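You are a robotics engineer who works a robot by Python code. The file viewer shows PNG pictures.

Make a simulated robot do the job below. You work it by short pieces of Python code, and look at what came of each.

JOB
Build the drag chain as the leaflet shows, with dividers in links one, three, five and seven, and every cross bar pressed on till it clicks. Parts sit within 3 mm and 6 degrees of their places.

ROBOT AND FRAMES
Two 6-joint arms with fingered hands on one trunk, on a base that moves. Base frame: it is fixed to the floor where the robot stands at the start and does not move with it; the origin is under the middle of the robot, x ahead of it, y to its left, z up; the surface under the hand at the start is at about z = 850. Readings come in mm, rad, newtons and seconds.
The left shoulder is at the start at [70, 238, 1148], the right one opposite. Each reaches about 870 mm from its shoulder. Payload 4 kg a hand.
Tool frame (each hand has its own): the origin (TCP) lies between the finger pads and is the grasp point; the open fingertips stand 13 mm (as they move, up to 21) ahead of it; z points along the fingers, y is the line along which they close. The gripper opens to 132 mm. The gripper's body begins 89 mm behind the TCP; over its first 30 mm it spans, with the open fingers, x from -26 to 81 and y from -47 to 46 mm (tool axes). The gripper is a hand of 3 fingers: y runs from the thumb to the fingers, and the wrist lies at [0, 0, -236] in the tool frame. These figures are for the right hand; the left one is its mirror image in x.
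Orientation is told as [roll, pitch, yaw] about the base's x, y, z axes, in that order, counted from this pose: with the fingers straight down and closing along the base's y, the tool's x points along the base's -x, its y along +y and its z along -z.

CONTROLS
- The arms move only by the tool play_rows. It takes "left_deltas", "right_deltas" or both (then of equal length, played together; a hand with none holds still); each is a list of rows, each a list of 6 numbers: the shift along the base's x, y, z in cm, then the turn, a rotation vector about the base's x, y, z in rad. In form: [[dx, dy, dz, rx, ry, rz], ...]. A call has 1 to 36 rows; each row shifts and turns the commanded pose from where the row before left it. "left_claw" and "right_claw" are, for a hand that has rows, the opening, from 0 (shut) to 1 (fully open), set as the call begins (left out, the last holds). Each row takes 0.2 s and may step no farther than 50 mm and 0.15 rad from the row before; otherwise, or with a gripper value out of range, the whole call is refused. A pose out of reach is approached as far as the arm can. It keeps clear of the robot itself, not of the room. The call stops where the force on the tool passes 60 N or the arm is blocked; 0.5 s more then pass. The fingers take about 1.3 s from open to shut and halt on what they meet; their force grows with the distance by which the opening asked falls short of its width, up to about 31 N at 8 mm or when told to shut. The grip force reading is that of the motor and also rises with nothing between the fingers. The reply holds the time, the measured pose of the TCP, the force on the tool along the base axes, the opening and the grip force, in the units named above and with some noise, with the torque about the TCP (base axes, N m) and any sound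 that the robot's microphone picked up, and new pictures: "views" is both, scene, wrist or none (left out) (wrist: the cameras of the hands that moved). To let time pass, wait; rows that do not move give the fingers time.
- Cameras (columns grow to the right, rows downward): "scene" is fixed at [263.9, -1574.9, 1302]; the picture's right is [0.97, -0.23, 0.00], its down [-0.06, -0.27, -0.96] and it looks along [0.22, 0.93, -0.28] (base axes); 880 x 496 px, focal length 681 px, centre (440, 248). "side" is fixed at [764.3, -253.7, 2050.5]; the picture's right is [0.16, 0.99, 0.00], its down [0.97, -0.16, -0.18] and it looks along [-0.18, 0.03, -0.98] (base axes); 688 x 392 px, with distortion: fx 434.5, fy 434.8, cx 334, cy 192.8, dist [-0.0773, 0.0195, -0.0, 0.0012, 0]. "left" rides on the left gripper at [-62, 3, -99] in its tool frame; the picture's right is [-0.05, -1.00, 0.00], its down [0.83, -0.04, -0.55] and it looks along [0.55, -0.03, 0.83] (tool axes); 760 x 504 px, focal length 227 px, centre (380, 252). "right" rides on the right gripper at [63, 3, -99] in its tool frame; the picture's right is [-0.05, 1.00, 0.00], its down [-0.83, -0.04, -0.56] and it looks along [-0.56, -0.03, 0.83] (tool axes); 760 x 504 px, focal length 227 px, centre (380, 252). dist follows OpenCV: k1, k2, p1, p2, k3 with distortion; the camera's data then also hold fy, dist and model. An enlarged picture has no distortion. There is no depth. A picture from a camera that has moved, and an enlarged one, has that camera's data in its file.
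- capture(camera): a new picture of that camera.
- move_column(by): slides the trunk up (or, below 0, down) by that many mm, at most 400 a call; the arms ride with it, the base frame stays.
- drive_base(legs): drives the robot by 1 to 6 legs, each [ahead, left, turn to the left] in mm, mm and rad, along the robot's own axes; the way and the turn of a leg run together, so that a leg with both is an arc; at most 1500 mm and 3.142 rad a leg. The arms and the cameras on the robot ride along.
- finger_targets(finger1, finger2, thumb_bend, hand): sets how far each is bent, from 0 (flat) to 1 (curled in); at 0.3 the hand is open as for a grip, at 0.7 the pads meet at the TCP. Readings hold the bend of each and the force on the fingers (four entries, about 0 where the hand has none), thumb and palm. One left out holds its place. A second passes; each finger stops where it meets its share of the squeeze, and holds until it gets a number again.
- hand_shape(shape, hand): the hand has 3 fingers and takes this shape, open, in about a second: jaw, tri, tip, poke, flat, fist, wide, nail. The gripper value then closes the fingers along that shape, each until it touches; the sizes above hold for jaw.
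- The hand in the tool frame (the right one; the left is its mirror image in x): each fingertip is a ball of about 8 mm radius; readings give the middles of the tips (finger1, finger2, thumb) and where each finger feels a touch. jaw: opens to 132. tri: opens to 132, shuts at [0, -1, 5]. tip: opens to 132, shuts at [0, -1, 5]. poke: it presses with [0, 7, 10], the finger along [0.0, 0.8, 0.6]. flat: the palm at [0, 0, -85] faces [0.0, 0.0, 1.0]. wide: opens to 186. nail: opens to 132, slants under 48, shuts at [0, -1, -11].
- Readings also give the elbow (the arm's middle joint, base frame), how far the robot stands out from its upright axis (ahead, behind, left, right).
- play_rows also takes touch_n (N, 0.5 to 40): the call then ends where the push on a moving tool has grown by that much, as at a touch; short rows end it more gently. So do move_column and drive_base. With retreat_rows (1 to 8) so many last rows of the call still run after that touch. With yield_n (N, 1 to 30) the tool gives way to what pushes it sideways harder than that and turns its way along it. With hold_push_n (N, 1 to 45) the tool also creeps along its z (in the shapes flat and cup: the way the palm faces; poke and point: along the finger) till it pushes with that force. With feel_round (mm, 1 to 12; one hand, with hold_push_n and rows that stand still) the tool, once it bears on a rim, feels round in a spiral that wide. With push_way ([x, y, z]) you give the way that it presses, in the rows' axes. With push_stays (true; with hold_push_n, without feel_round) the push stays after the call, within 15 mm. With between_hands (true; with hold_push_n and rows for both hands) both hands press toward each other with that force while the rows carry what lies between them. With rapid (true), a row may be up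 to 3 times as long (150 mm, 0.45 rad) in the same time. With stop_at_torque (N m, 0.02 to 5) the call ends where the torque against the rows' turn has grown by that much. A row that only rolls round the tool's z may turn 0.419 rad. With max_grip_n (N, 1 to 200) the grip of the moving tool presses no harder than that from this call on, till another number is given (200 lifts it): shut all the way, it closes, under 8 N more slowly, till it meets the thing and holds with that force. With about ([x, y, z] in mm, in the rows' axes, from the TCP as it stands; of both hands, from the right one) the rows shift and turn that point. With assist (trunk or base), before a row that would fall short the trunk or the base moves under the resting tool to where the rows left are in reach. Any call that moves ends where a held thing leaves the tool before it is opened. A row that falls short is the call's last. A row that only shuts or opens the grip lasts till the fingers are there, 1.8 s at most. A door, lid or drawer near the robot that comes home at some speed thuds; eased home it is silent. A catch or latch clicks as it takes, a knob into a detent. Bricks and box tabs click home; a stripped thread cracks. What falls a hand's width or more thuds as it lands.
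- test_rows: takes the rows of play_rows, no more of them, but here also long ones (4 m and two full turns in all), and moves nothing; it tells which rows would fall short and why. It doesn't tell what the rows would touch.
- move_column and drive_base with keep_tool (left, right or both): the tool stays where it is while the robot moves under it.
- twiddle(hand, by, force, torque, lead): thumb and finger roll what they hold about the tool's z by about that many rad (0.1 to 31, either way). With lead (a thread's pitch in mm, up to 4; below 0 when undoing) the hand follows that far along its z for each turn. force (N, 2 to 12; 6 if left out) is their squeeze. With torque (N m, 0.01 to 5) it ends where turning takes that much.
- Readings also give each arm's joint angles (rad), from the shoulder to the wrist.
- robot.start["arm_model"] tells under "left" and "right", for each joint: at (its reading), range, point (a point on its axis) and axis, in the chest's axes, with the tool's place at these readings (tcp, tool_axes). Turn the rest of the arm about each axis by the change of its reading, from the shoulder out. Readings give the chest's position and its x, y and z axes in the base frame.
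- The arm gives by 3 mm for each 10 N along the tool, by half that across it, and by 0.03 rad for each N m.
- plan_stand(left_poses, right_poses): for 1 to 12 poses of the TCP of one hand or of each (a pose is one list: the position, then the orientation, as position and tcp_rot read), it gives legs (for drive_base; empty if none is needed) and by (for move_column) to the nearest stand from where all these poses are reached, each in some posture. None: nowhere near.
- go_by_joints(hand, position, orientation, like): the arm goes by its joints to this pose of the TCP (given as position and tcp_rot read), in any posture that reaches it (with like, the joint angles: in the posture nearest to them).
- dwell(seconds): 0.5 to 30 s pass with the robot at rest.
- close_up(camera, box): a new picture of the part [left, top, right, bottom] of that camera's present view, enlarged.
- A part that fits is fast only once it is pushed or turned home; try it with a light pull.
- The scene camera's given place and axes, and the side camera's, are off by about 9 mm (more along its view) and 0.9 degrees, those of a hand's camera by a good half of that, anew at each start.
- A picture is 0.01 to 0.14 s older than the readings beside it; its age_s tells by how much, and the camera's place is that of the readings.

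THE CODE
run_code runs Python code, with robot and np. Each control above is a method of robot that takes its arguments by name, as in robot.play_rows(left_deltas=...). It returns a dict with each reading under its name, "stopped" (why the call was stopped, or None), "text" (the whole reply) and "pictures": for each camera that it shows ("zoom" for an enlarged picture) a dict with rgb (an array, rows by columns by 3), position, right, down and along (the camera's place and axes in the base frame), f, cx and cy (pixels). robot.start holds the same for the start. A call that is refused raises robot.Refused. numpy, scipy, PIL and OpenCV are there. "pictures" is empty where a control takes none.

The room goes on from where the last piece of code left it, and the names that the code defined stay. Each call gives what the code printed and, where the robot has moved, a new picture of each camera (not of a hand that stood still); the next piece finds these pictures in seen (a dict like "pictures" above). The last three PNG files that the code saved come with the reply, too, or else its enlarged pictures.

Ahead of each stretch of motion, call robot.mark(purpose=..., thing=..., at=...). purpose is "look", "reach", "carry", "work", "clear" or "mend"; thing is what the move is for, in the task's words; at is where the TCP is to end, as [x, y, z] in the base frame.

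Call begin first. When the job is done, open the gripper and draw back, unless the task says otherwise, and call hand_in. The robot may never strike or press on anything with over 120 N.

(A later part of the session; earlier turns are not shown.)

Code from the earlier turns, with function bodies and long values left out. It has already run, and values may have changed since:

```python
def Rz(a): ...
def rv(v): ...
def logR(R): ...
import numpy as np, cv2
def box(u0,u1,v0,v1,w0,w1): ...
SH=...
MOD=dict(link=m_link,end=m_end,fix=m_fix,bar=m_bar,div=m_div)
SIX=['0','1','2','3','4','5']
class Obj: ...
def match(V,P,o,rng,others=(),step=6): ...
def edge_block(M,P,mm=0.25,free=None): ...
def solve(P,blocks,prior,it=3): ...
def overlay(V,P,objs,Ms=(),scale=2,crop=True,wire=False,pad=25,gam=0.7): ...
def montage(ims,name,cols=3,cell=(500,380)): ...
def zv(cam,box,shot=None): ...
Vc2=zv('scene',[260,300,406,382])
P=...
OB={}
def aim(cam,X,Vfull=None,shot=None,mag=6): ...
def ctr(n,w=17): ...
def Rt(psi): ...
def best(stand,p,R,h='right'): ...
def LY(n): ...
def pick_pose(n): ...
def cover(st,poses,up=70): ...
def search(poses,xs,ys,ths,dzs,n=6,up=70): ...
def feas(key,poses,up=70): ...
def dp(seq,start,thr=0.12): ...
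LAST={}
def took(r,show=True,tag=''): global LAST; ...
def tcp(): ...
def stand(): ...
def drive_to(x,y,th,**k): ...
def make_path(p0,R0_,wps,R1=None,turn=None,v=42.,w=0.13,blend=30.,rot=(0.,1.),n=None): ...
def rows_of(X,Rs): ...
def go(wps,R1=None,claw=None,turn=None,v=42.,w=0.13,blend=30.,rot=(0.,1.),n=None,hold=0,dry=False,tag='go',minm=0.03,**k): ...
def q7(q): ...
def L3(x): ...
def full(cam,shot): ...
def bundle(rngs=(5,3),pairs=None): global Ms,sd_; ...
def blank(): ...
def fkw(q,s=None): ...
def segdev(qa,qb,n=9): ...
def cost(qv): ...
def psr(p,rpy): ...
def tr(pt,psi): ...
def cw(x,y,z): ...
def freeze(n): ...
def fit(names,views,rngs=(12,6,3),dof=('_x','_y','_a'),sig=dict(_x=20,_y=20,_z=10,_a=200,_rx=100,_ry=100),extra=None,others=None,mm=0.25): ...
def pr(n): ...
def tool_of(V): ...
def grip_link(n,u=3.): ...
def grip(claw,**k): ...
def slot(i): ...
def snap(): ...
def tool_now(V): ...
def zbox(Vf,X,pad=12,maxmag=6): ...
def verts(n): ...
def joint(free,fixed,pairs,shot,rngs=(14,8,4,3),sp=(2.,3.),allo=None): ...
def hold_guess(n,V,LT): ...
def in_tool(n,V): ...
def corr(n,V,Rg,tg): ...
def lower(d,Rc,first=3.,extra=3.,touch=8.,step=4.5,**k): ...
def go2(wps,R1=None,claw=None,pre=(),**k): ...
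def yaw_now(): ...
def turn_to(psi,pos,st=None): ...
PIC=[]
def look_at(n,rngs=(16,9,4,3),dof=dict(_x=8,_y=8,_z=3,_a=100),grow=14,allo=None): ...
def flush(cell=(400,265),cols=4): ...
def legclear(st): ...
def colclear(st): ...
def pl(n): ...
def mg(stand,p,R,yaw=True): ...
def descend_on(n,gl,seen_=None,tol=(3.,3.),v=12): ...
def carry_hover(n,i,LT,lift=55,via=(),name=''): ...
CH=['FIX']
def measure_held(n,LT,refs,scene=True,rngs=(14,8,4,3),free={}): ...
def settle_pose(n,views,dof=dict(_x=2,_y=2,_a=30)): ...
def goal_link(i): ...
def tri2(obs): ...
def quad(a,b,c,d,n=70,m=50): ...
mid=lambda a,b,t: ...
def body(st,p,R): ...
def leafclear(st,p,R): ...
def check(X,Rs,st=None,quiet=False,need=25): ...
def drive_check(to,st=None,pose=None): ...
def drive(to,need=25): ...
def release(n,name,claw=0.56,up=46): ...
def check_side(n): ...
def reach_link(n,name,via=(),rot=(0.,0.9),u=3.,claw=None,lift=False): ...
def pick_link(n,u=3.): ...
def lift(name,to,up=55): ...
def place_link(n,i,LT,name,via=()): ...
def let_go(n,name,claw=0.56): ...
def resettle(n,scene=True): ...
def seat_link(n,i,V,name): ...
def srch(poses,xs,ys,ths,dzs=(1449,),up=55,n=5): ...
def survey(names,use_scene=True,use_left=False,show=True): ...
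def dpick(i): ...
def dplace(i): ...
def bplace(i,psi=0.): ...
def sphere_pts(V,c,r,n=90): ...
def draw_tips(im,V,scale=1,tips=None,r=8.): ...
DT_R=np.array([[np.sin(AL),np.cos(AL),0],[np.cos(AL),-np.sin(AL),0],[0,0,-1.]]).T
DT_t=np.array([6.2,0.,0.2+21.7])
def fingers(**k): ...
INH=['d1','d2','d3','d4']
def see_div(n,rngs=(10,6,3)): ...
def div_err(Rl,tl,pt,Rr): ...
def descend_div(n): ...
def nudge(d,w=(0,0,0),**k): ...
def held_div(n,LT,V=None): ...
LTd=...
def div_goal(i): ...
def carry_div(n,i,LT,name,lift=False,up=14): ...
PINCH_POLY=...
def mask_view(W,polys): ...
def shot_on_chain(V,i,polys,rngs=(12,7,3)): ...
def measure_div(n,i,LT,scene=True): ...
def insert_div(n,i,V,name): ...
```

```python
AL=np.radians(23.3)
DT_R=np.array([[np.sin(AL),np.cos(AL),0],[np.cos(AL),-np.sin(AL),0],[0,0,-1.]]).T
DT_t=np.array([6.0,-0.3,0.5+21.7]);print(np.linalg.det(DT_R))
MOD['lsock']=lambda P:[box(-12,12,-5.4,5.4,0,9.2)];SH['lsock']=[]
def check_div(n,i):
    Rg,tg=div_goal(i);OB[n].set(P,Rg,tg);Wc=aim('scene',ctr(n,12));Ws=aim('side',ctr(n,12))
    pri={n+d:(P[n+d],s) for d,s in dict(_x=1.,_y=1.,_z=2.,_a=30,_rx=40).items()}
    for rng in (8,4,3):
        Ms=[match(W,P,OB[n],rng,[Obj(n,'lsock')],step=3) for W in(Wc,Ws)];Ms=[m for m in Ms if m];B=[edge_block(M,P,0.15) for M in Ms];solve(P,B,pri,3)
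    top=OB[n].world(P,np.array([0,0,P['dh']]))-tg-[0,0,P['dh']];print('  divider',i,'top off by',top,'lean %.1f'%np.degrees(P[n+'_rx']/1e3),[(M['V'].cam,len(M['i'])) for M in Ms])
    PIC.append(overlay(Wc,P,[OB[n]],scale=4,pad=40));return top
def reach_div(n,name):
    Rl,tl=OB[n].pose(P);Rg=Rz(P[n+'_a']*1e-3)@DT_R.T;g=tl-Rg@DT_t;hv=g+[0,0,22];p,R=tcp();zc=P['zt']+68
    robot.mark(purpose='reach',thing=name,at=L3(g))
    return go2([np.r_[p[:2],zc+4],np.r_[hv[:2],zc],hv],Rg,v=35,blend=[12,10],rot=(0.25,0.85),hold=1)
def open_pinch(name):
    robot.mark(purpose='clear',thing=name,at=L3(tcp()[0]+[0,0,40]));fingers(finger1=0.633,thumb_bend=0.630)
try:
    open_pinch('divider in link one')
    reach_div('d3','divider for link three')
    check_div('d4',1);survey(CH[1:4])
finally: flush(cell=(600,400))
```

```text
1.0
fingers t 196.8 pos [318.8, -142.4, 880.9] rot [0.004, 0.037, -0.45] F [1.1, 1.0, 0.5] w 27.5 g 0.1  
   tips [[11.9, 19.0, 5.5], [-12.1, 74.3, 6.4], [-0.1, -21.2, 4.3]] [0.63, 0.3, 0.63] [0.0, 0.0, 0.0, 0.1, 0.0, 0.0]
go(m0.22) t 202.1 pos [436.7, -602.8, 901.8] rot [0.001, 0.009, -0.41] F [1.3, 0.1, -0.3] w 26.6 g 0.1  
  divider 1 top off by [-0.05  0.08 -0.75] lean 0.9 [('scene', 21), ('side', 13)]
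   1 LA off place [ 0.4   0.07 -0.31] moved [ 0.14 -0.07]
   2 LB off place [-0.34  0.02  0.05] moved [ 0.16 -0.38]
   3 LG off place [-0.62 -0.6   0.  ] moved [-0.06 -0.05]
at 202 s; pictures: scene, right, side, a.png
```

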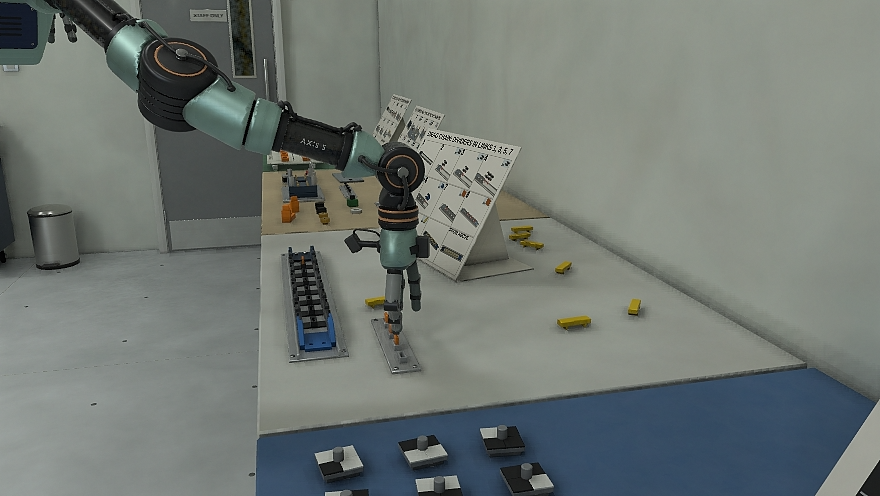

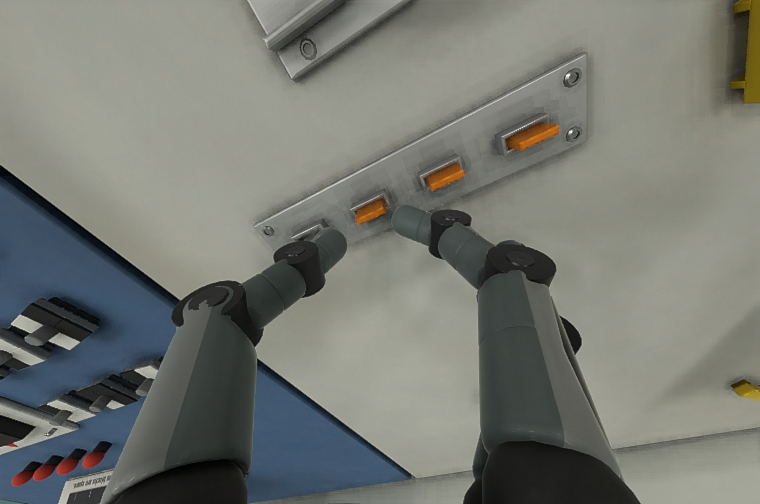

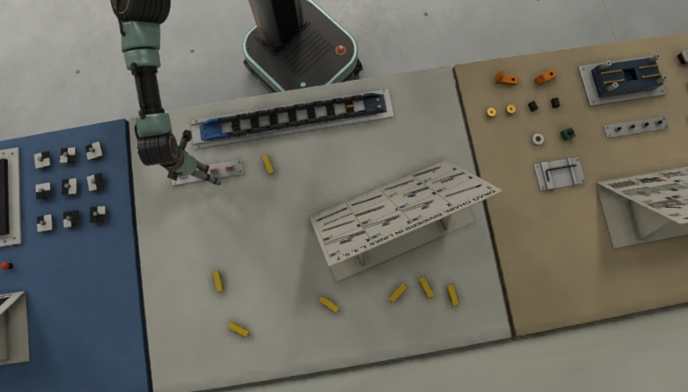

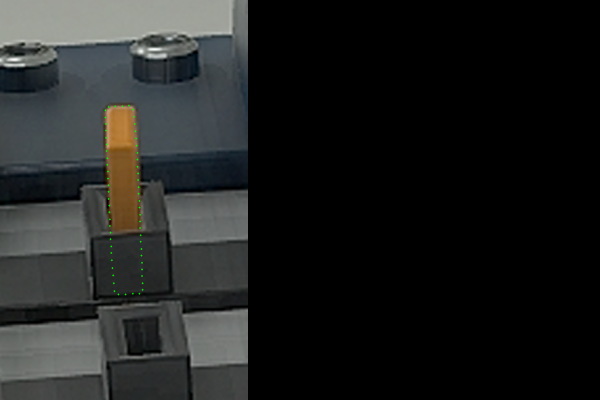

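```python
def div_goal(i):
    R,t=OB[CH[i]].pose(P);return Rz(np.arctan2(R[1,0],R[0,0])),t+[0,0,2.3]
def take_div(n):
    e=descend_div(n)
    if abs(e[0])>1.3 or abs(e[1])>0.7 or abs(e[2])>1.3:
        assert abs(e).max()<3.5
        nudge([e[1],-e[0],-e[2]]);e,ya=div_err(*see_div(n));print('  pinch error',e);assert abs(e[1])<1.1 and abs(e[0])<1.8
    r=fingers(finger1=0.676,thumb_bend=0.668)
    e,ya=div_err(*see_div(n));print('  pinched',e,np.degrees(ya))
    ff=r['right_finger forces'];assert ff[0]>2 and ff[4]>2 and abs(np.degrees(ya))<8 and abs(e[1])<1.3
    freeze(n);INH.remove(n)
    R=DT_R@Rz(-ya);return R,DT_t+DT_R@[0,0,17.2]-R@([0,0,17.2]+e)
try:
    LTd=take_div('d3');PIC[:]=PIC[-1:]
    r=carry_div('d3',3,LTd,'divider for link three',lift=True);print(r['right_finger forces'])
    VR=measure_div('d3',3,LTd)
finally: flush(cell=(500,380))
```

```text
fit d3 46/46 0.01 d1 73/73 0.03 d2 46/46 0.02 moved [-0.07  0.39 -6.69] shot [0.17 1.12 0.51 0.28 0.15 0.13]
  shift [  0.38   1.18 -22.86] [-0.   -0.01 -0.  ]
lower t 203.7 pos [436.1, -603.1, 877.7] rot [0.002, -0.001, -0.409] F [-0.2, -1.2, 0.6] w 26.6 g 0.0  
  fit d3 55/55 0.01 d1 97/97 0.03 d2 60/60 0.02 moved [ 0.06  0.36 -4.2 ] shot [ 0.29  0.5  -0.37  0.13 -0.14 -0.24]
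  pinch error [-0.5   0.46 -0.69] 0.09988265099538982
fingers t 205.0 pos [436.4, -602.9, 877.7] rot [0.002, -0.001, -0.409] F [0.5, 0.7, -0.9] w 16.4 g 3.6  
   tips [[11.8, 13.2, 4.8], [-12.7, 73.7, 4.9], [-0.5, -15.6, 4.2]] [0.67, 0.3, 0.66] [4.1, 0.0, 0.0, 0.0, 3.5, 0.0]
  fit d3 47/55 0.02 d1 97/97 0.03 d2 58/58 0.02 moved [ 0.14  1.25 33.97] shot [ 0.06  0.59 -0.31  0.15 -0.02 -0.27]
  pinched [-1.33  0.3  -0.58] -2.0933612100561834
go(m0.30) t 210.0 pos [314.7, -258.5, 896.1] rot [-0.001, -0.006, -0.446] F [0.3, 0.2, -0.1] w 16.3 g 3.2  
[3.6, 0.1, 0.0, 0.0, 3.8, 0.0]
  fit LG 113/200 0.17 LB 132/166 0.24 LD 47/102 0.23 shot [-0.09  0.39  1.75  5.54 -1.64 -4.05]
d3 x 311.25 y -255.82 z 20.00 yaw 88.05 rx -1.67 ry 1.06
d3 x 310.05 y -254.82 z 22.46 yaw 87.05 rx -2.40 ry 2.66
  fit right 101/163 0.02 scene 12/85 0.40 goal [ 311.72 -254.31    6.48]
at 210 s; pictures: scene, right, side, a.png
```

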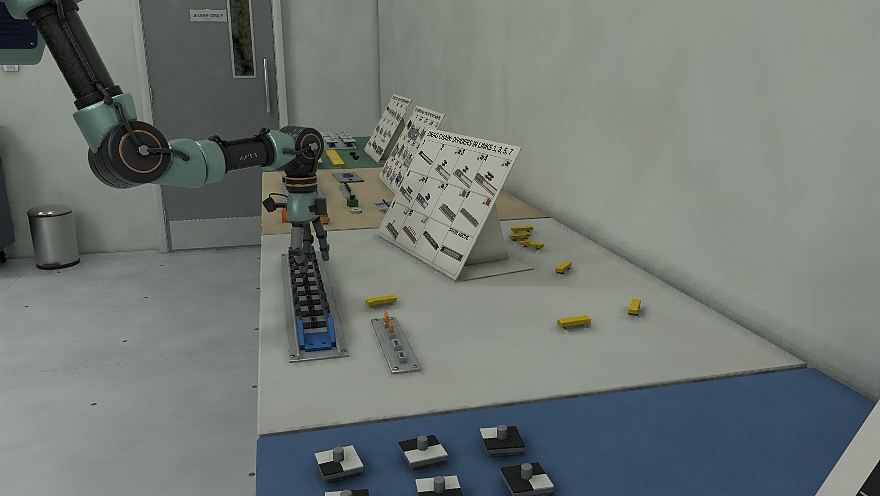

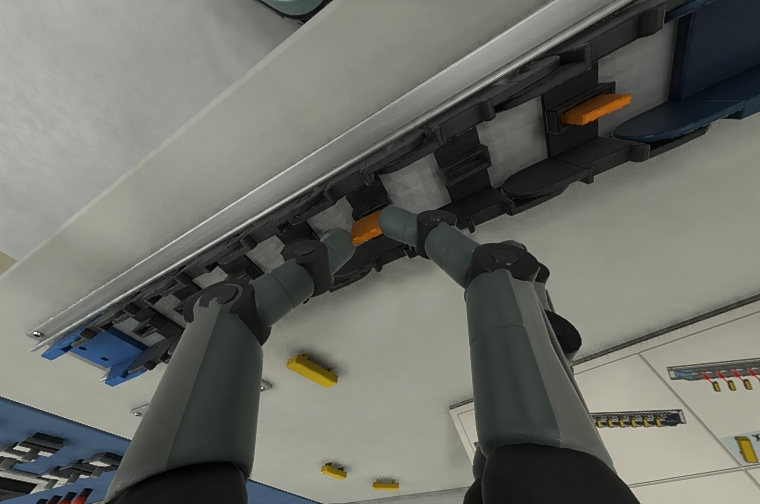

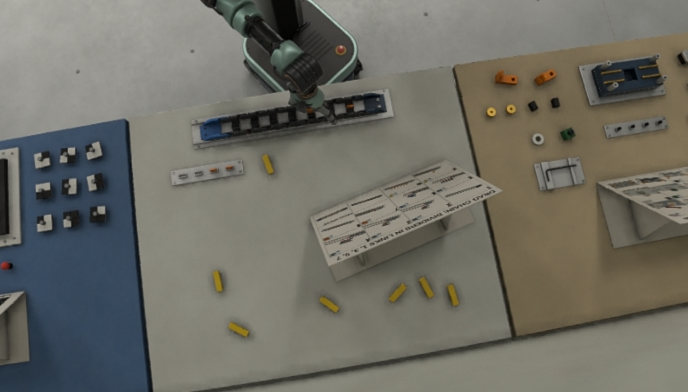

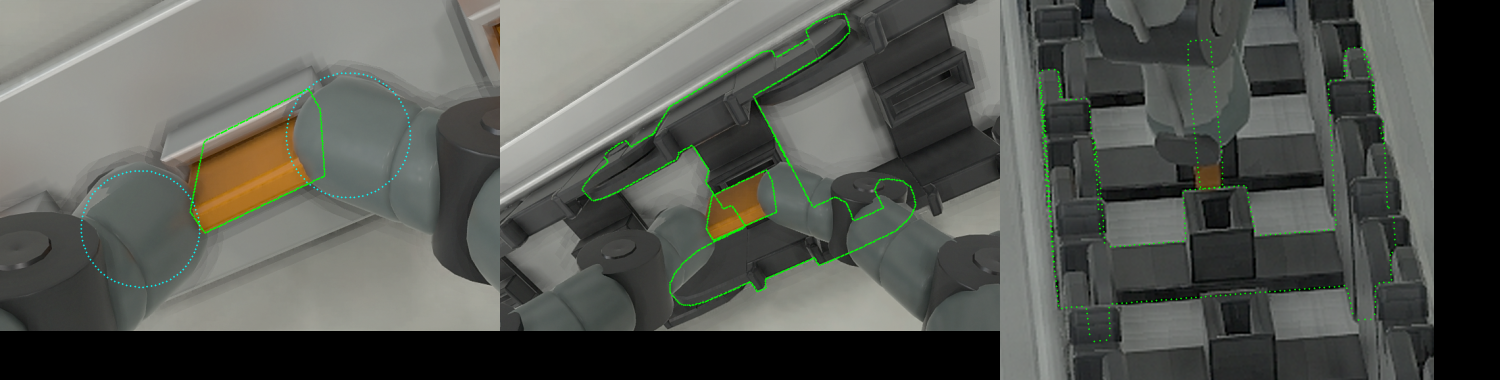

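```python
_md=measure_div
def measure_div(n,i,LT,scene=True):
    V=snap();L=CH[i];Wl=shot_on_chain(V,i,PINCH_POLY)
    hold_guess(n,V,LT);Wd=zbox(V,verts(n),pad=25);pri={n+d:(P[n+d],s) for d,s in dict(_x=1.5,_y=1.5,_z=0.7,_a=60,_rx=80,_ry=60).items()}
    for rng in (10,5,3):
        M=match(Wd,P,OB[n],rng,(),step=4);solve(P,[edge_block(M,P,0.12)],pri,3)
    pr(n);Wc=aim('scene',ctr(n,5))
    # slide it along the hand camera's line of sight till the scene camera agrees
    o=V.pose(P)[1];ray_=ctr(n,3)-o;ray_/=np.linalg.norm(ray_);base=np.array([P[n+d] for d in('_x','_y','_z')]);P['sl']=0.;P['sx']=0.
    def put(P):
        for d,x in zip(('_x','_y','_z'),base+P['sl']*ray_+[P['sx'],0,0]): P[n+d]=x
    for rng in (12,7,3):
        put(P);M=match(Wc,P,OB[n],rng,(),step=2);Lc=local('div',P);ok=(Lc[M['i']]*(1-M['t'])+Lc[M['j']]*M['t'])[:,2]<2.0
        M={a:(b[ok] if a in('i','j','t','n','tg') else b) for a,b in M.items()};assert ok.sum()>=3;f,ks,wt=edge_block(M,P,0.12)
        def g(P,key=None): put(P);return f(P)
        solve(P,[(g,['sl','sx'],1.)],dict(sl=(0.,2.),sx=(0.,0.3)),3)
    put(P);pr(n);print('  slid %.2f %.2f'%(P['sl'],P['sx']),len(M['i']),'goal',div_goal(i)[1]-[0,0,P['zt']])
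    PIC.append(overlay(Wl,P,[OB[L],OB[n]],scale=1,crop=False));PIC.append(overlay(Wc,P,[OB[n],OB[L]],scale=3,pad=20))
    return V
try:
    VR=measure_div('d3',3,LTd);PIC[:]=PIC[-1:]
    e=insert_div('d3',3,VR,'divider for link three')
    assert e[2]<2.2
    open_pinch('divider in link three')
    reach_div('d2','divider for link five')
    check_div('d3',3)
finally: flush(cell=(450,330))
```

```text
fit LG 112/199 0.16 LB 128/167 0.25 LD 46/102 0.21 shot [-0.09  0.36  1.72  5.75 -1.72 -3.85]
d3 x 311.24 y -255.81 z 20.01 yaw 87.95 rx -1.69 ry 1.35
d3 x 309.80 y -255.13 z 22.52 yaw 87.95 rx -1.69 ry 1.35
  slid -2.80 -0.42 13 goal [ 311.72 -254.31    6.48]
  corr [  2.02   1.05 -16.33] [0.02 0.03 0.03]
lower t 212.1 pos [318.8, -257.1, 885.8] rot [0.005, 0.036, -0.416] F [0.0, 0.7, 0.1] w 17.9 g 0.8 STOP:stopped in row 8 (right hand): the force on the tool changed by as much as was asked; the commanded pose now lies on the row's line, as far along as the tool got 
  went down 10.300000000000068 of 16.329876354335056 [1.2, 0.1, 0.1, 0.1, 1.0, 0.0]
  fit LG 115/201 0.23 LB 132/181 0.27 LD 63/128 0.39 shot [-0.65 -0.72  1.6   4.7  -0.28 -4.4 ]
  off goal [0.97 0.62 6.06]
Traceback (most recent call last):
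  File "code71", line 23, in <module>
    assert e[2]<2.2
           ^^^^^^^^
AssertionError
at 212 s; pictures: scene, right, side, a.png
```

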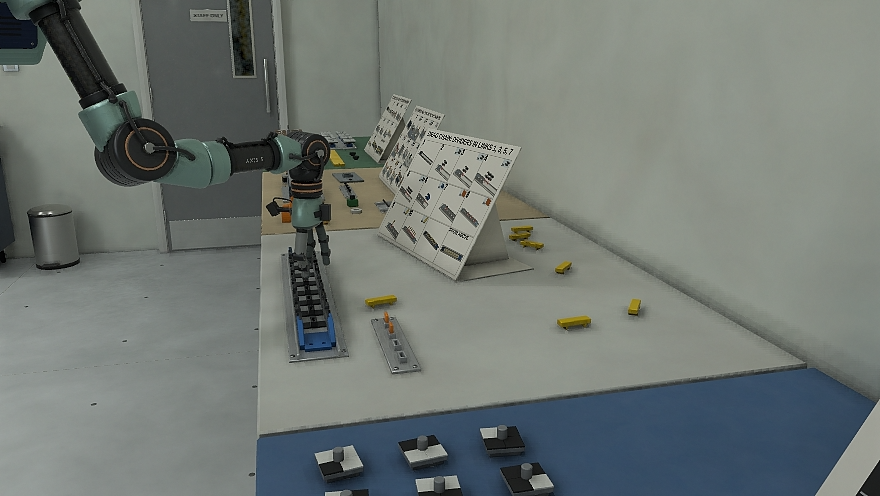

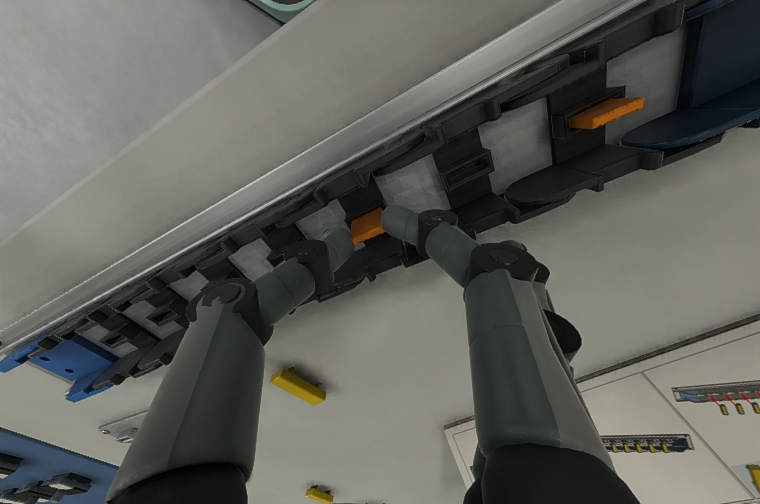

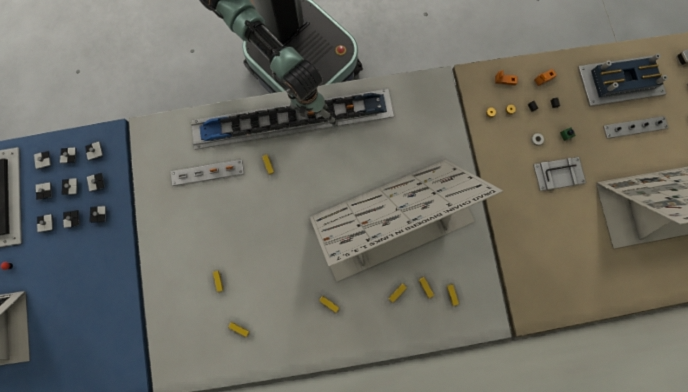

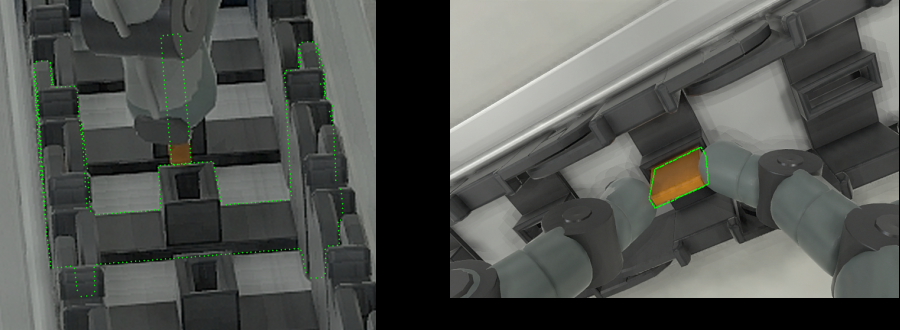

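```python
VR=snap();W=zv('right',[308,180,434,264],VR.shot);Wc=aim('scene',ctr('d3',5));Wl=aim('left',ctr('d3',5),full('left','lx'),'lx')
def crop(W,X,half,scale,gam=0.6):
    uv=W.proj(P,X).astype(int);a=np.maximum(uv-half,0);im=W.rgb[a[1]:uv[1]+half,a[0]:uv[0]+half];return cv2.resize((255*(im/255.)**gam).astype(np.uint8),None,fx=scale,fy=scale,interpolation=cv2.INTER_CUBIC)
montage([crop(W,ctr('d3',8),230,1.5),crop(Wc,ctr('d3',3),70,5)],'a.png',cols=2,cell=(700,700));print(LAST['right_fingertips'])
```

```text
[[11.7, 14.4, 6.2], [-11.7, 73.9, 5.9], [0.1, -15.7, 5.1]]
at 212 s; pictures: a.png
```

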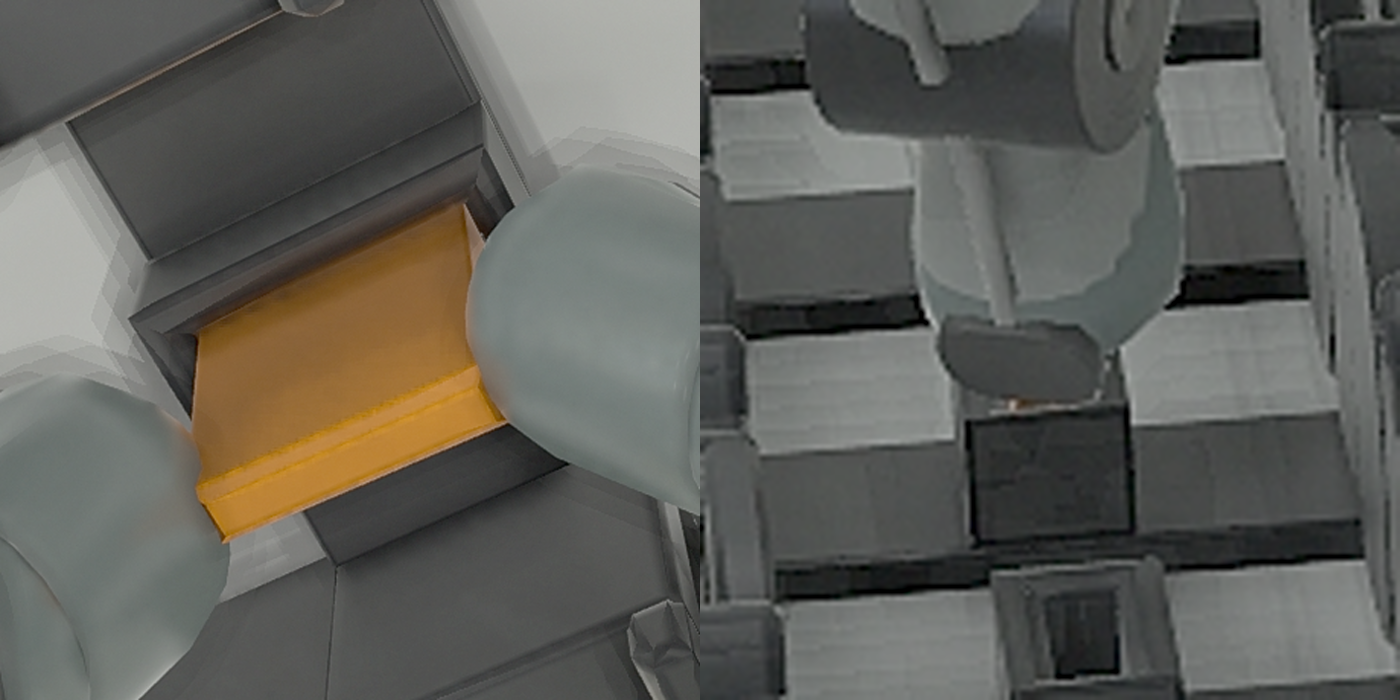

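```python
try:
    LT=in_tool('d3',VR) if False else None
    z0=tcp()[0][2]
    r=took(robot.play_rows(right_deltas=[[-0.08,-0.05,-0.05,0,0,0]]+[[0,0,-0.17,0,0,0]]*4,touch_n=3.5),tag='lower');print(z0-tcp()[0][2],r['right_finger forces'])
    VR=snap();W=zv('right',[308,180,434,264],VR.shot);PIC.append(crop(W,ctr('d3',2),230,1.))
    assert z0-tcp()[0][2]>3.5
    open_pinch('divider in link three')
    reach_div('d2','divider for link five')
    check_div('d3',3);survey(CH[1:])
finally: flush(cell=(450,400))
```

```text
lower t 213.6 pos [317.8, -256.4, 878.7] rot [0.007, 0.036, -0.417] F [0.0, 1.7, 2.7] w 14.7 g 2.6  
7.099999999999909 [4.4, 0.0, 0.0, 0.0, 1.4, 0.0]
fingers t 214.7 pos [317.3, -257.4, 877.8] rot [0.006, 0.035, -0.415] F [0.4, -0.1, -0.7] w 27.5 g 0.2  
   tips [[11.7, 19.7, 5.7], [-11.7, 73.9, 5.9], [0.3, -21.5, 3.5]] [0.63, 0.3, 0.63] [0.0, 0.1, 0.1, 0.0, 0.0, 0.1]
go(m0.32) t 218.9 pos [436.1, -555.5, 899.3] rot [0.002, 0.001, -0.406] F [0.9, -0.4, -0.6] w 27.6 g 0.1  
  divider 3 top off by [-0.16 -1.1  -0.38] lean -1.3 [('scene', 23), ('side', 14)]
   1 LA off place [ 0.38 -0.68 -0.47] moved [-0.02 -0.75]
   2 LB off place [-0.26 -1.11 -0.3 ] moved [ 0.09 -1.13]
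   3 LG off place [-0.7  -1.61 -0.02] moved [-0.08 -1.01]
   4 LD off place [-0.5  -1.27 -0.17] moved [-0.08 -0.86]
   5 LF off place [-0.45 -0.68 -0.59] moved [ 0.01 -0.85]
   6 LC off place [ 0.27  0.05 -0.3 ] moved [-0.1  -0.79]
   7 LE off place [ 0.67  0.73 -0.18] moved [-0.05 -0.36]
   8 END off place [0.74 1.44 0.02] moved [-0.01 -0.09]
at 219 s; pictures: scene, right, side, a.png
```

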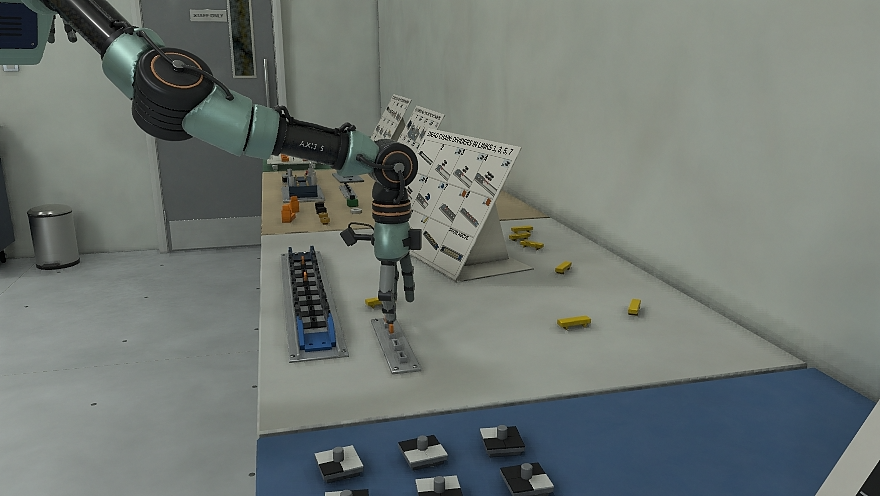

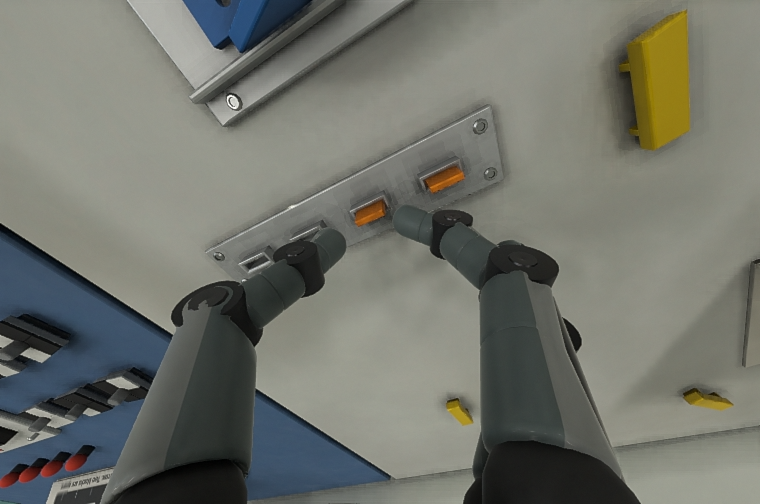

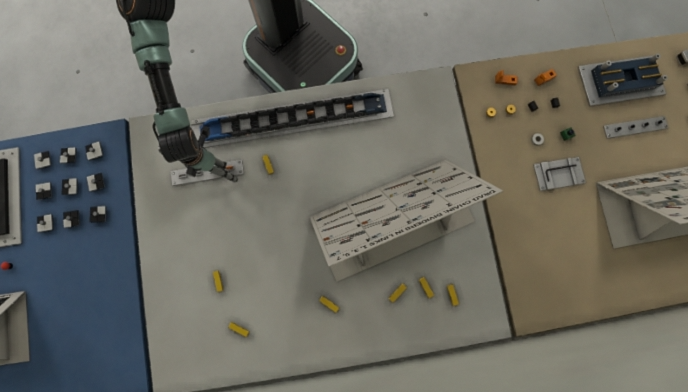

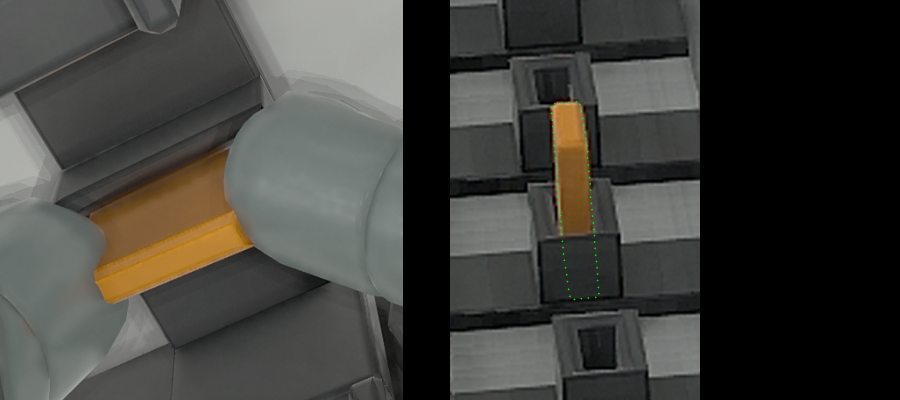

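```python
DT_t=np.array([6.0,-0.3,1.2+21.7])
def take_div(n):
    e=descend_div(n)
    if abs(e[0])>1.4 or abs(e[1])>0.8 or abs(e[2])>1.4:
        assert abs(e).max()<3.5
        nudge([e[1],-e[0],-e[2]]);e,ya=div_err(*see_div(n));print('  pinch error',e);assert abs(e[1])<1.1 and abs(e[0])<1.8
    r=fingers(finger1=0.681,thumb_bend=0.671)
    e,ya=div_err(*see_div(n));print('  pinched',e,np.degrees(ya))
    ff=r['right_finger forces'];assert ff[0]>2 and ff[4]>2 and abs(np.degrees(ya))<8 and abs(e[1])<1.3
    freeze(n);INH.remove(n)
    R=DT_R@Rz(-ya);return R,DT_t+DT_R@[0,0,17.2]-R@([0,0,17.2]+e)
def insert_div(n,i,V,name):
    Rg,tg=div_goal(i);d,Rc=corr(n,V,Rg,tg);print('  corr',d,logR(Rc));assert np.linalg.norm(d[:2])<5 and -20<d[2]<-10
    w=logR(Rc);w[:2]*=0.6;Rl,tl=OB[n].pose(P);d,Rc=corr(n,V,rv(w)@Rl,tg)
    LT=in_tool(n,V);z0=tcp()[0][2];robot.mark(purpose='carry',thing=name,at=L3(tcp()[0]+d))
    r=lower(d,Rc,first=2.,extra=0.5,touch=4.,step=2.5);went=z0-tcp()[0][2];print('  went down',went,'of',-d[2],r['right_finger forces'])
    V=snap();W=zv('right',[308,180,434,264],V.shot);hold_guess(n,V,LT);PIC.append(crop(W,ctr(n,8),230,1.));return -d[2]-went
try:
    LTd=take_div('d2');PIC.clear()
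    r=carry_div('d2',5,LTd,'divider for link five',lift=True);print(r['right_finger forces']);assert r['right_finger forces'][0]>1
    VR=measure_div('d2',5,LTd);assert abs(P['sl'])<4.5
    short=insert_div('d2',5,VR,'divider for link five')
    assert short<2.5
    open_pinch('divider in link five')
    reach_div('d1','divider for link seven')
    check_div('d2',5)
finally: flush(cell=(400,330))
```

```text
fit d2 47/47 0.01 d1 47/47 0.01 moved [ 0.01  0.39 -5.18] shot [0.52 0.36 0.43 0.2  0.1  0.09]
  shift [  1.08   0.51 -20.83] [-0.    0.   -0.01]
lower t 220.3 pos [438.7, -555.8, 880.5] rot [0.002, 0.001, -0.406] F [0.5, -0.5, -0.3] w 27.6 g 0.0  
  fit d2 54/54 0.01 d1 57/57 0.02 moved [ 0.02  0.05 -6.99] shot [ 0.96 -0.25 -0.23 -0.13 -0.22  0.16]
  pinch error [ 0.4  -1.46  1.14] 0.299638785993544
trim t 220.7 pos [437.5, -556.6, 878.8] rot [0.002, 0.001, -0.406] F [0.1, 0.1, -0.8] w 27.6 g 0.1  
  fit d2 54/54 0.01 d1 57/57 0.01 moved [ 0.15  0.08 -5.48] shot [-0.04 -1.15 -0.11 -0.23 -0.08  0.17]
  pinch error [-0.08 -0.45  0.04]
fingers t 222.0 pos [437.5, -556.5, 879.0] rot [0.002, 0.001, -0.406] F [0.9, -0.1, -0.2] w 14.8 g 9.0  
   tips [[11.8, 13.3, 5.7], [-12.3, 74.4, 5.8], [-0.4, -14.4, 3.9]] [0.66, 0.3, 0.67] [9.2, 0.0, 0.0, 0.0, 9.2, 0.1]
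  fit d2 32/54 0.01 d1 57/57 0.01 moved [ 0.7   0.04 56.62] shot [ 0.04 -1.17 -0.07 -0.3  -0.1  -0.01]
  pinched [0.07 0.17 0.17] -3.2488037734039574
go(m0.44) t 225.0 pos [316.2, -367.3, 896.0] rot [-0.006, 0.001, -0.484] F [-0.5, 0.1, 1.0] w 14.8 g 8.8  
[9.3, 0.0, 0.1, 0.1, 9.2, 0.1]
  fit LF 104/192 0.24 LD 129/160 0.26 LC 46/108 0.47 shot [-0.38  0.32  2.38  3.55 -3.45 -4.47]
d2 x 312.79 y -366.76 z 18.54 yaw 87.41 rx -1.15 ry 3.12
d2 x 310.37 y -365.44 z 23.12 yaw 87.41 rx -1.15 ry 3.12
  slid -5.08 -0.67 16 goal [ 311.46 -366.38    6.48]
Traceback (most recent call last):
  File "code74", line 21, in <module>
    VR=measure_div('d2',5,LTd);assert abs(P['sl'])<4.5
                                      ^^^^^^^^^^^^^^^^
AssertionError
at 225 s; pictures: scene, right, side, a.png
```

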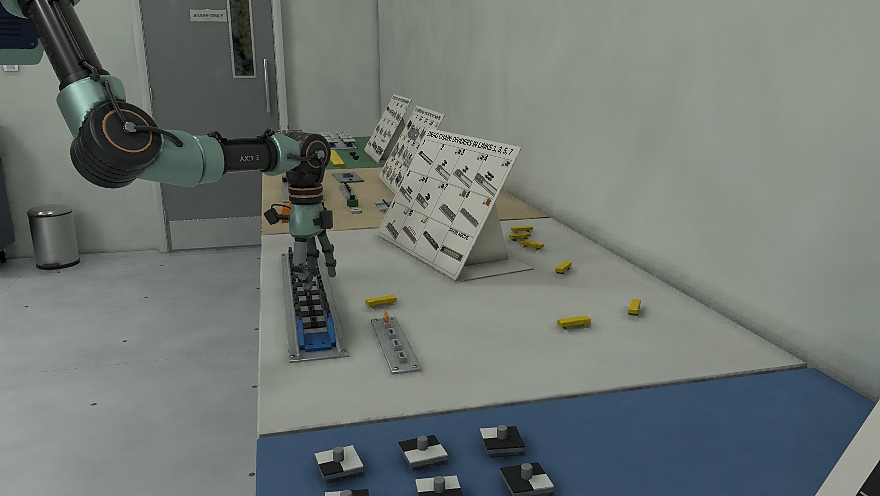

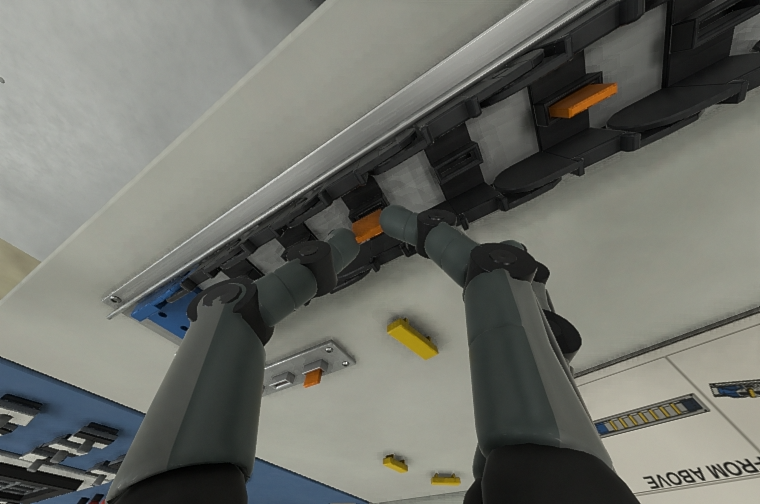

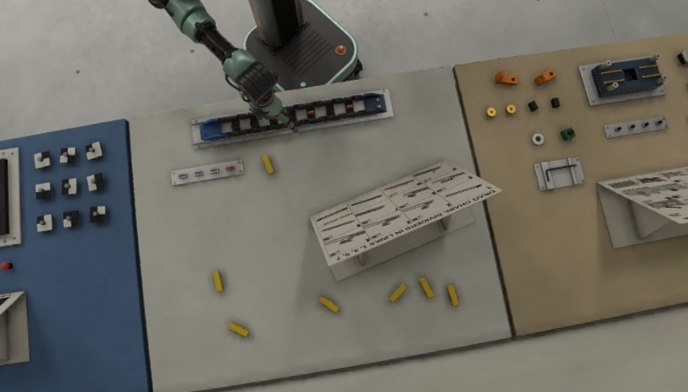

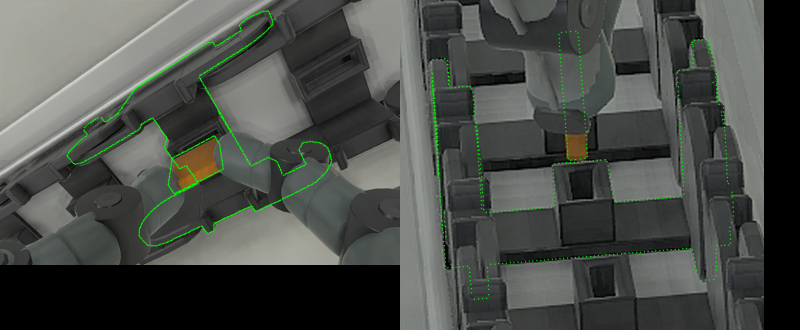

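```python
zr=P['zt']+P['FIX_z'];E=[Vc2.onz(P,u/1.5,v/1.5,zr) for u,v in((336,541),(360,539),(709,503),(732,501))];print(np.array(E),slot(9)[0])
o,d=Vc2.ray(P,345/1.5,489/1.5);print(o+d*(E[0][1]-o[1])/d[1]-[0,0,zr])
MOD['rail']=lambda P:[box(u,u+80,g*29.0,g*33.2,0,9.8) for g in(1,-1) for u in range(-520,30,80)];SH['rail']=[]
RAIL=Obj('FIX','rail')
def shot_on_chain(V,i,polys,rngs=(12,7,3)):
    L=CH[i];Wl=mask_view(zbox(V,verts(L)),polys);nb=[CH[j] for j in(i-1,i+1)];W3=mask_view(zbox(V,np.vstack([verts(m) for m in nb]),pad=4),polys)
    pri={V.shot+'_%d'%k:(0.,2. if k<3 else 2.) for k in range(6)}
    pri.update({m+d:(P[m+d],s) for m in nb if m!='FIX' for d,s in dict(_x=.4,_y=.5,_a=5).items()});keep={k:P[k] for k in pri if k in P}
    for rng in rngs:
        Ms=[match(W,P,OB[m],rng,[OB[o] for o in CH if o!=m]+[RAIL],step=6) for W,m in [(Wl,L)]+[(W3,m) for m in nb]];Ms=[m for m in Ms if m];B=[edge_block(M,P,0.2) for M in Ms];solve(P,B,pri,3)
    print('  fit',' '.join('%s %d/%d %.2f'%(M['o'].name,len(M['i']),M['N'],np.median(abs(b[0](P))*M['sig']*M['mmpx'])) for b,M in zip(B,Ms)),'shot',np.array([P[V.shot+'_'+k] for k in SIX]))
    P.update({k:v for k,v in keep.items() if not k.startswith(V.shot)});return Wl
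VR=measure_div('d2',5,LTd);print(tool_now(VR)[0],tcp()[0],in_tool('d2',VR)[1]);flush(cell=(760,504))
```

```text
[[ 278.01 -606.52  856.88]
 [ 281.92 -606.72  856.88]
 [ 339.64 -606.88  856.88]
 [ 343.49 -607.04  856.88]] [ 311.05 -589.7   856.88]
[ 280.   -606.52    9.17]
  fit LF 75/150 0.09 LD 89/117 0.04 LC 24/75 0.07 shot [-0.1   0.69 -1.71  0.55  0.61 -0.85]
d2 x 310.76 y -365.68 z 21.99 yaw 87.36 rx -0.86 ry 3.62
d2 x 310.41 y -365.37 z 23.05 yaw 87.36 rx -0.86 ry 3.62
  slid -1.16 0.05 16 goal [ 311.46 -366.38    6.48]
[ 315.68 -368.61  897.36] [ 316.2 -367.3  896. ] [ 5.35 -0.59 21.58]
at 225 s; pictures: a.png
```

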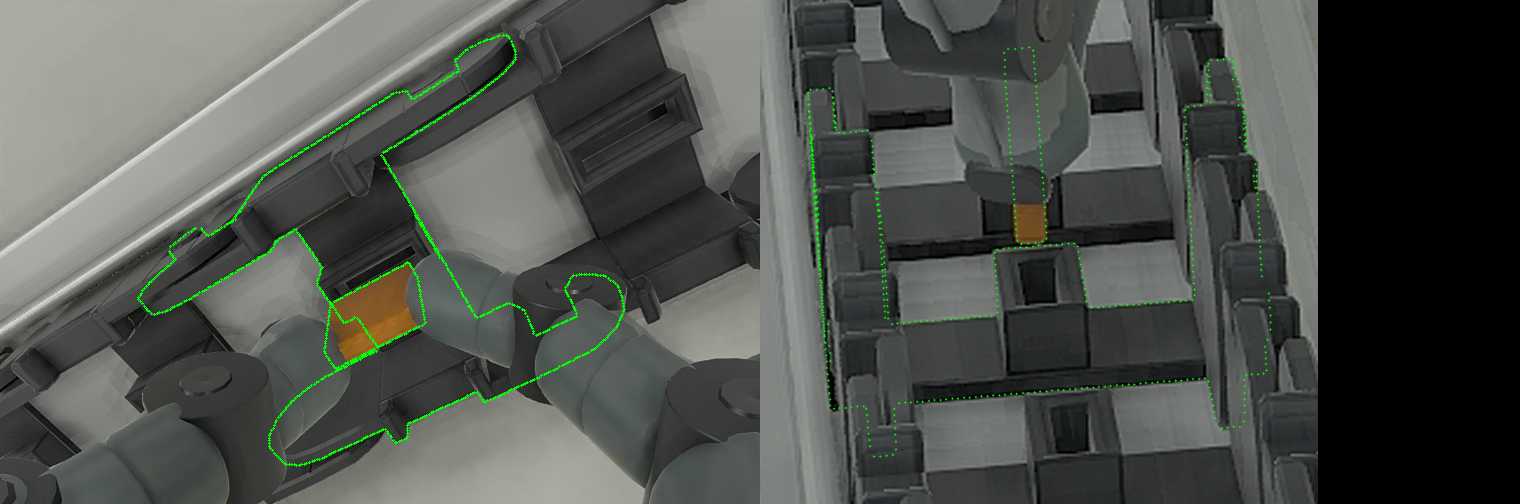

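```python
def insert_div(n,i,V,name):
    Rg,tg=div_goal(i);d,Rc=corr(n,V,Rg,tg);assert np.linalg.norm(d[:2])<5 and -20<d[2]<-10
    w=logR(Rc)*0.55;Rl,tl=OB[n].pose(P);d,Rc=corr(n,V,rv(w)@Rl,tg);print('  corr',d,logR(Rc))
    LT=in_tool(n,V);z0=tcp()[0][2];robot.mark(purpose='carry',thing=name,at=L3(tcp()[0]+d))
    r=lower(d,Rc,first=2.,extra=0.5,touch=4.,step=2.5);went=z0-tcp()[0][2];print('  went down',went,'of',-d[2],r['right_finger forces'])
    V=snap();W=zv('right',[308,180,434,264],V.shot);hold_guess(n,V,LT);PIC.append(crop(W,ctr(n,8),230,1.));return -d[2]-went
try:
    short=insert_div('d2',5,VR,'divider for link five')
    assert short<2.5
    open_pinch('divider in link five')
    reach_div('d1','divider for link seven')
    check_div('d2',5);survey(CH[1:])
finally: flush(cell=(400,330))
```

```text
corr [  1.    -0.4  -16.73] [0.03 0.01 0.02]
lower t 227.1 pos [316.4, -368.6, 881.2] rot [0.023, 0.017, -0.473] F [-0.2, 0.2, 2.9] w 14.8 g 8.9  
  went down 14.799999999999955 of 16.727330665987665 [9.9, 0.0, 0.0, 0.0, 9.5, 0.1]
fingers t 228.1 pos [316.6, -369.3, 879.6] rot [0.023, 0.017, -0.473] F [0.0, -0.1, -0.7] w 28.0 g 0.0  
   tips [[11.9, 20.1, 5.3], [-12.0, 74.4, 5.1], [0.7, -20.7, 4.4]] [0.63, 0.3, 0.62] [0.0, 0.0, 0.1, 0.0, 0.2, 0.0]
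go(m0.48) t 230.7 pos [437.7, -508.7, 902.7] rot [0.003, 0.003, -0.397] F [-0.1, 0.4, -1.2] w 27.4 g 0.1  
  divider 5 top off by [-0.41  0.07 -0.35] lean -0.1 [('scene', 26), ('side', 14)]
   1 LA off place [ 0.31 -0.65 -0.55] moved [-0.07  0.03]
   2 LB off place [-0.2  -1.11 -0.23] moved [ 0.05 -0.  ]
   3 LG off place [-0.69 -1.56 -0.01] moved [0.01 0.05]
   4 LD off place [-0.42 -1.27 -0.26] moved [ 0.08 -0.01]
   5 LF off place [-0.74 -0.66 -0.72] moved [-0.29  0.02]
   6 LC off place [ 0.09  0.06 -0.22] moved [-0.18  0.  ]
   7 LE off place [ 0.66  0.72 -0.22] moved [-0.02 -0.01]
   8 END off place [0.75 1.11 0.15] moved [ 0.01 -0.33]
at 231 s; pictures: scene, right, side, a.png
```

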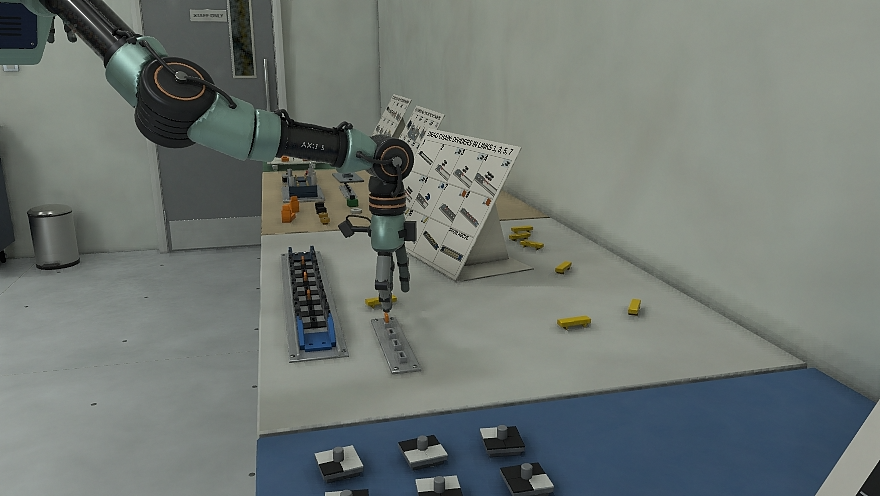

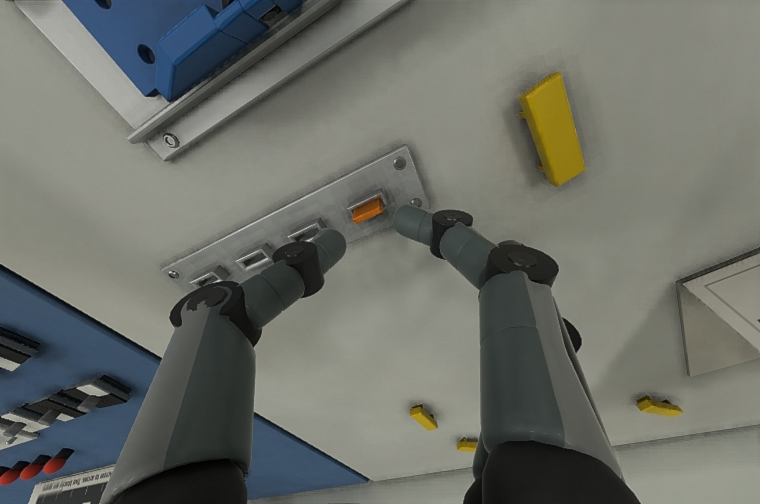

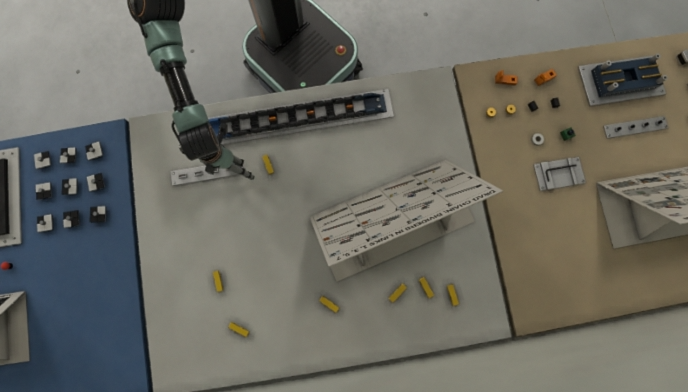

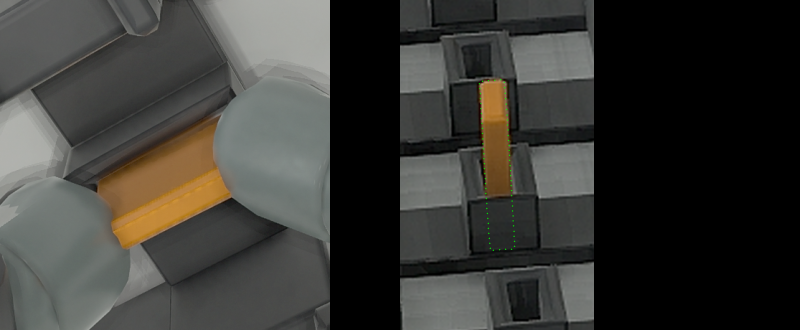

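```python
try:
    LTd=take_div('d1');PIC.clear()
    r=carry_div('d1',7,LTd,'divider for link seven',lift=True);print(r['right_finger forces']);assert r['right_finger forces'][0]>1
    VR=measure_div('d1',7,LTd);assert abs(P['sl'])<3.5
    short=insert_div('d1',7,VR,'divider for link seven')
finally: flush(cell=(400,330))
```

```text
fit d1 46/46 0.01 moved [ 0.27  0.3  -4.73] shot [ 0.47  0.24 -0.62  0.    0.08  0.02]
  shift [ -0.41  -0.59 -22.61] [-0.    0.   -0.01]
lower t 232.2 pos [435.9, -509.7, 879.1] rot [0.0, 0.007, -0.414] F [-0.9, -0.3, 0.2] w 27.4 g 0.0  
  fit d1 54/54 0.01 moved [-0.37  0.22 -3.7 ] shot [-0.17  0.15 -0.34  0.14  0.02  0.02]
  pinch error [ 0.36  0.1  -0.18] -0.059483680086057374
fingers t 233.5 pos [435.8, -509.9, 879.3] rot [0.0, 0.007, -0.414] F [0.0, 0.8, 0.0] w 14.9 g 9.4  
   tips [[12.6, 13.0, 5.4], [-12.0, 74.4, 5.1], [-0.4, -14.5, 4.8]] [0.67, 0.3, 0.67] [9.2, 0.1, 0.1, 0.0, 9.4, 0.0]
  fit d1 31/54 0.01 moved [-0.19 -0.01 49.45] shot [-0.11 -0.08 -0.18  0.01  0.   -0.08]
  pinched [ 0.47  0.42 -0.32] -3.1167542615369364
go(m0.60) t 235.8 pos [318.8, -478.8, 896.0] rot [-0.001, -0.004, -0.47] F [0.2, 0.3, -0.4] w 14.7 g 9.5  
[9.0, 0.0, 0.0, 0.0, 9.2, 0.0]
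  fit LE 85/167 0.07 LC 106/131 0.04 END 21/71 0.08 shot [-1.24  1.07 -0.48  0.8   0.37 -2.68]
d1 x 312.88 y -478.33 z 21.69 yaw 90.25 rx -1.73 ry -0.93
d1 x 312.08 y -477.80 z 23.57 yaw 90.25 rx -1.73 ry -0.93
  slid -2.09 -0.06 17 goal [ 312.13 -476.98    6.48]
  corr [ -0.23   0.64 -17.17] [-0.01  0.02 -0.01]
lower t 238.4 pos [317.2, -477.5, 882.4] rot [-0.019, 0.011, -0.479] F [0.7, 1.1, 2.5] w 16.2 g 4.8 STOP:stopped in row 9 (right hand): the force on the tool changed by as much as was asked; the commanded pose now lies on the row's line, as far along as the tool got 
  went down 13.600000000000023 of 17.16605280719193 [4.5, 0.1, 0.0, 0.0, 4.2, 0.0]
at 238 s; pictures: scene, right, side, a.png
```

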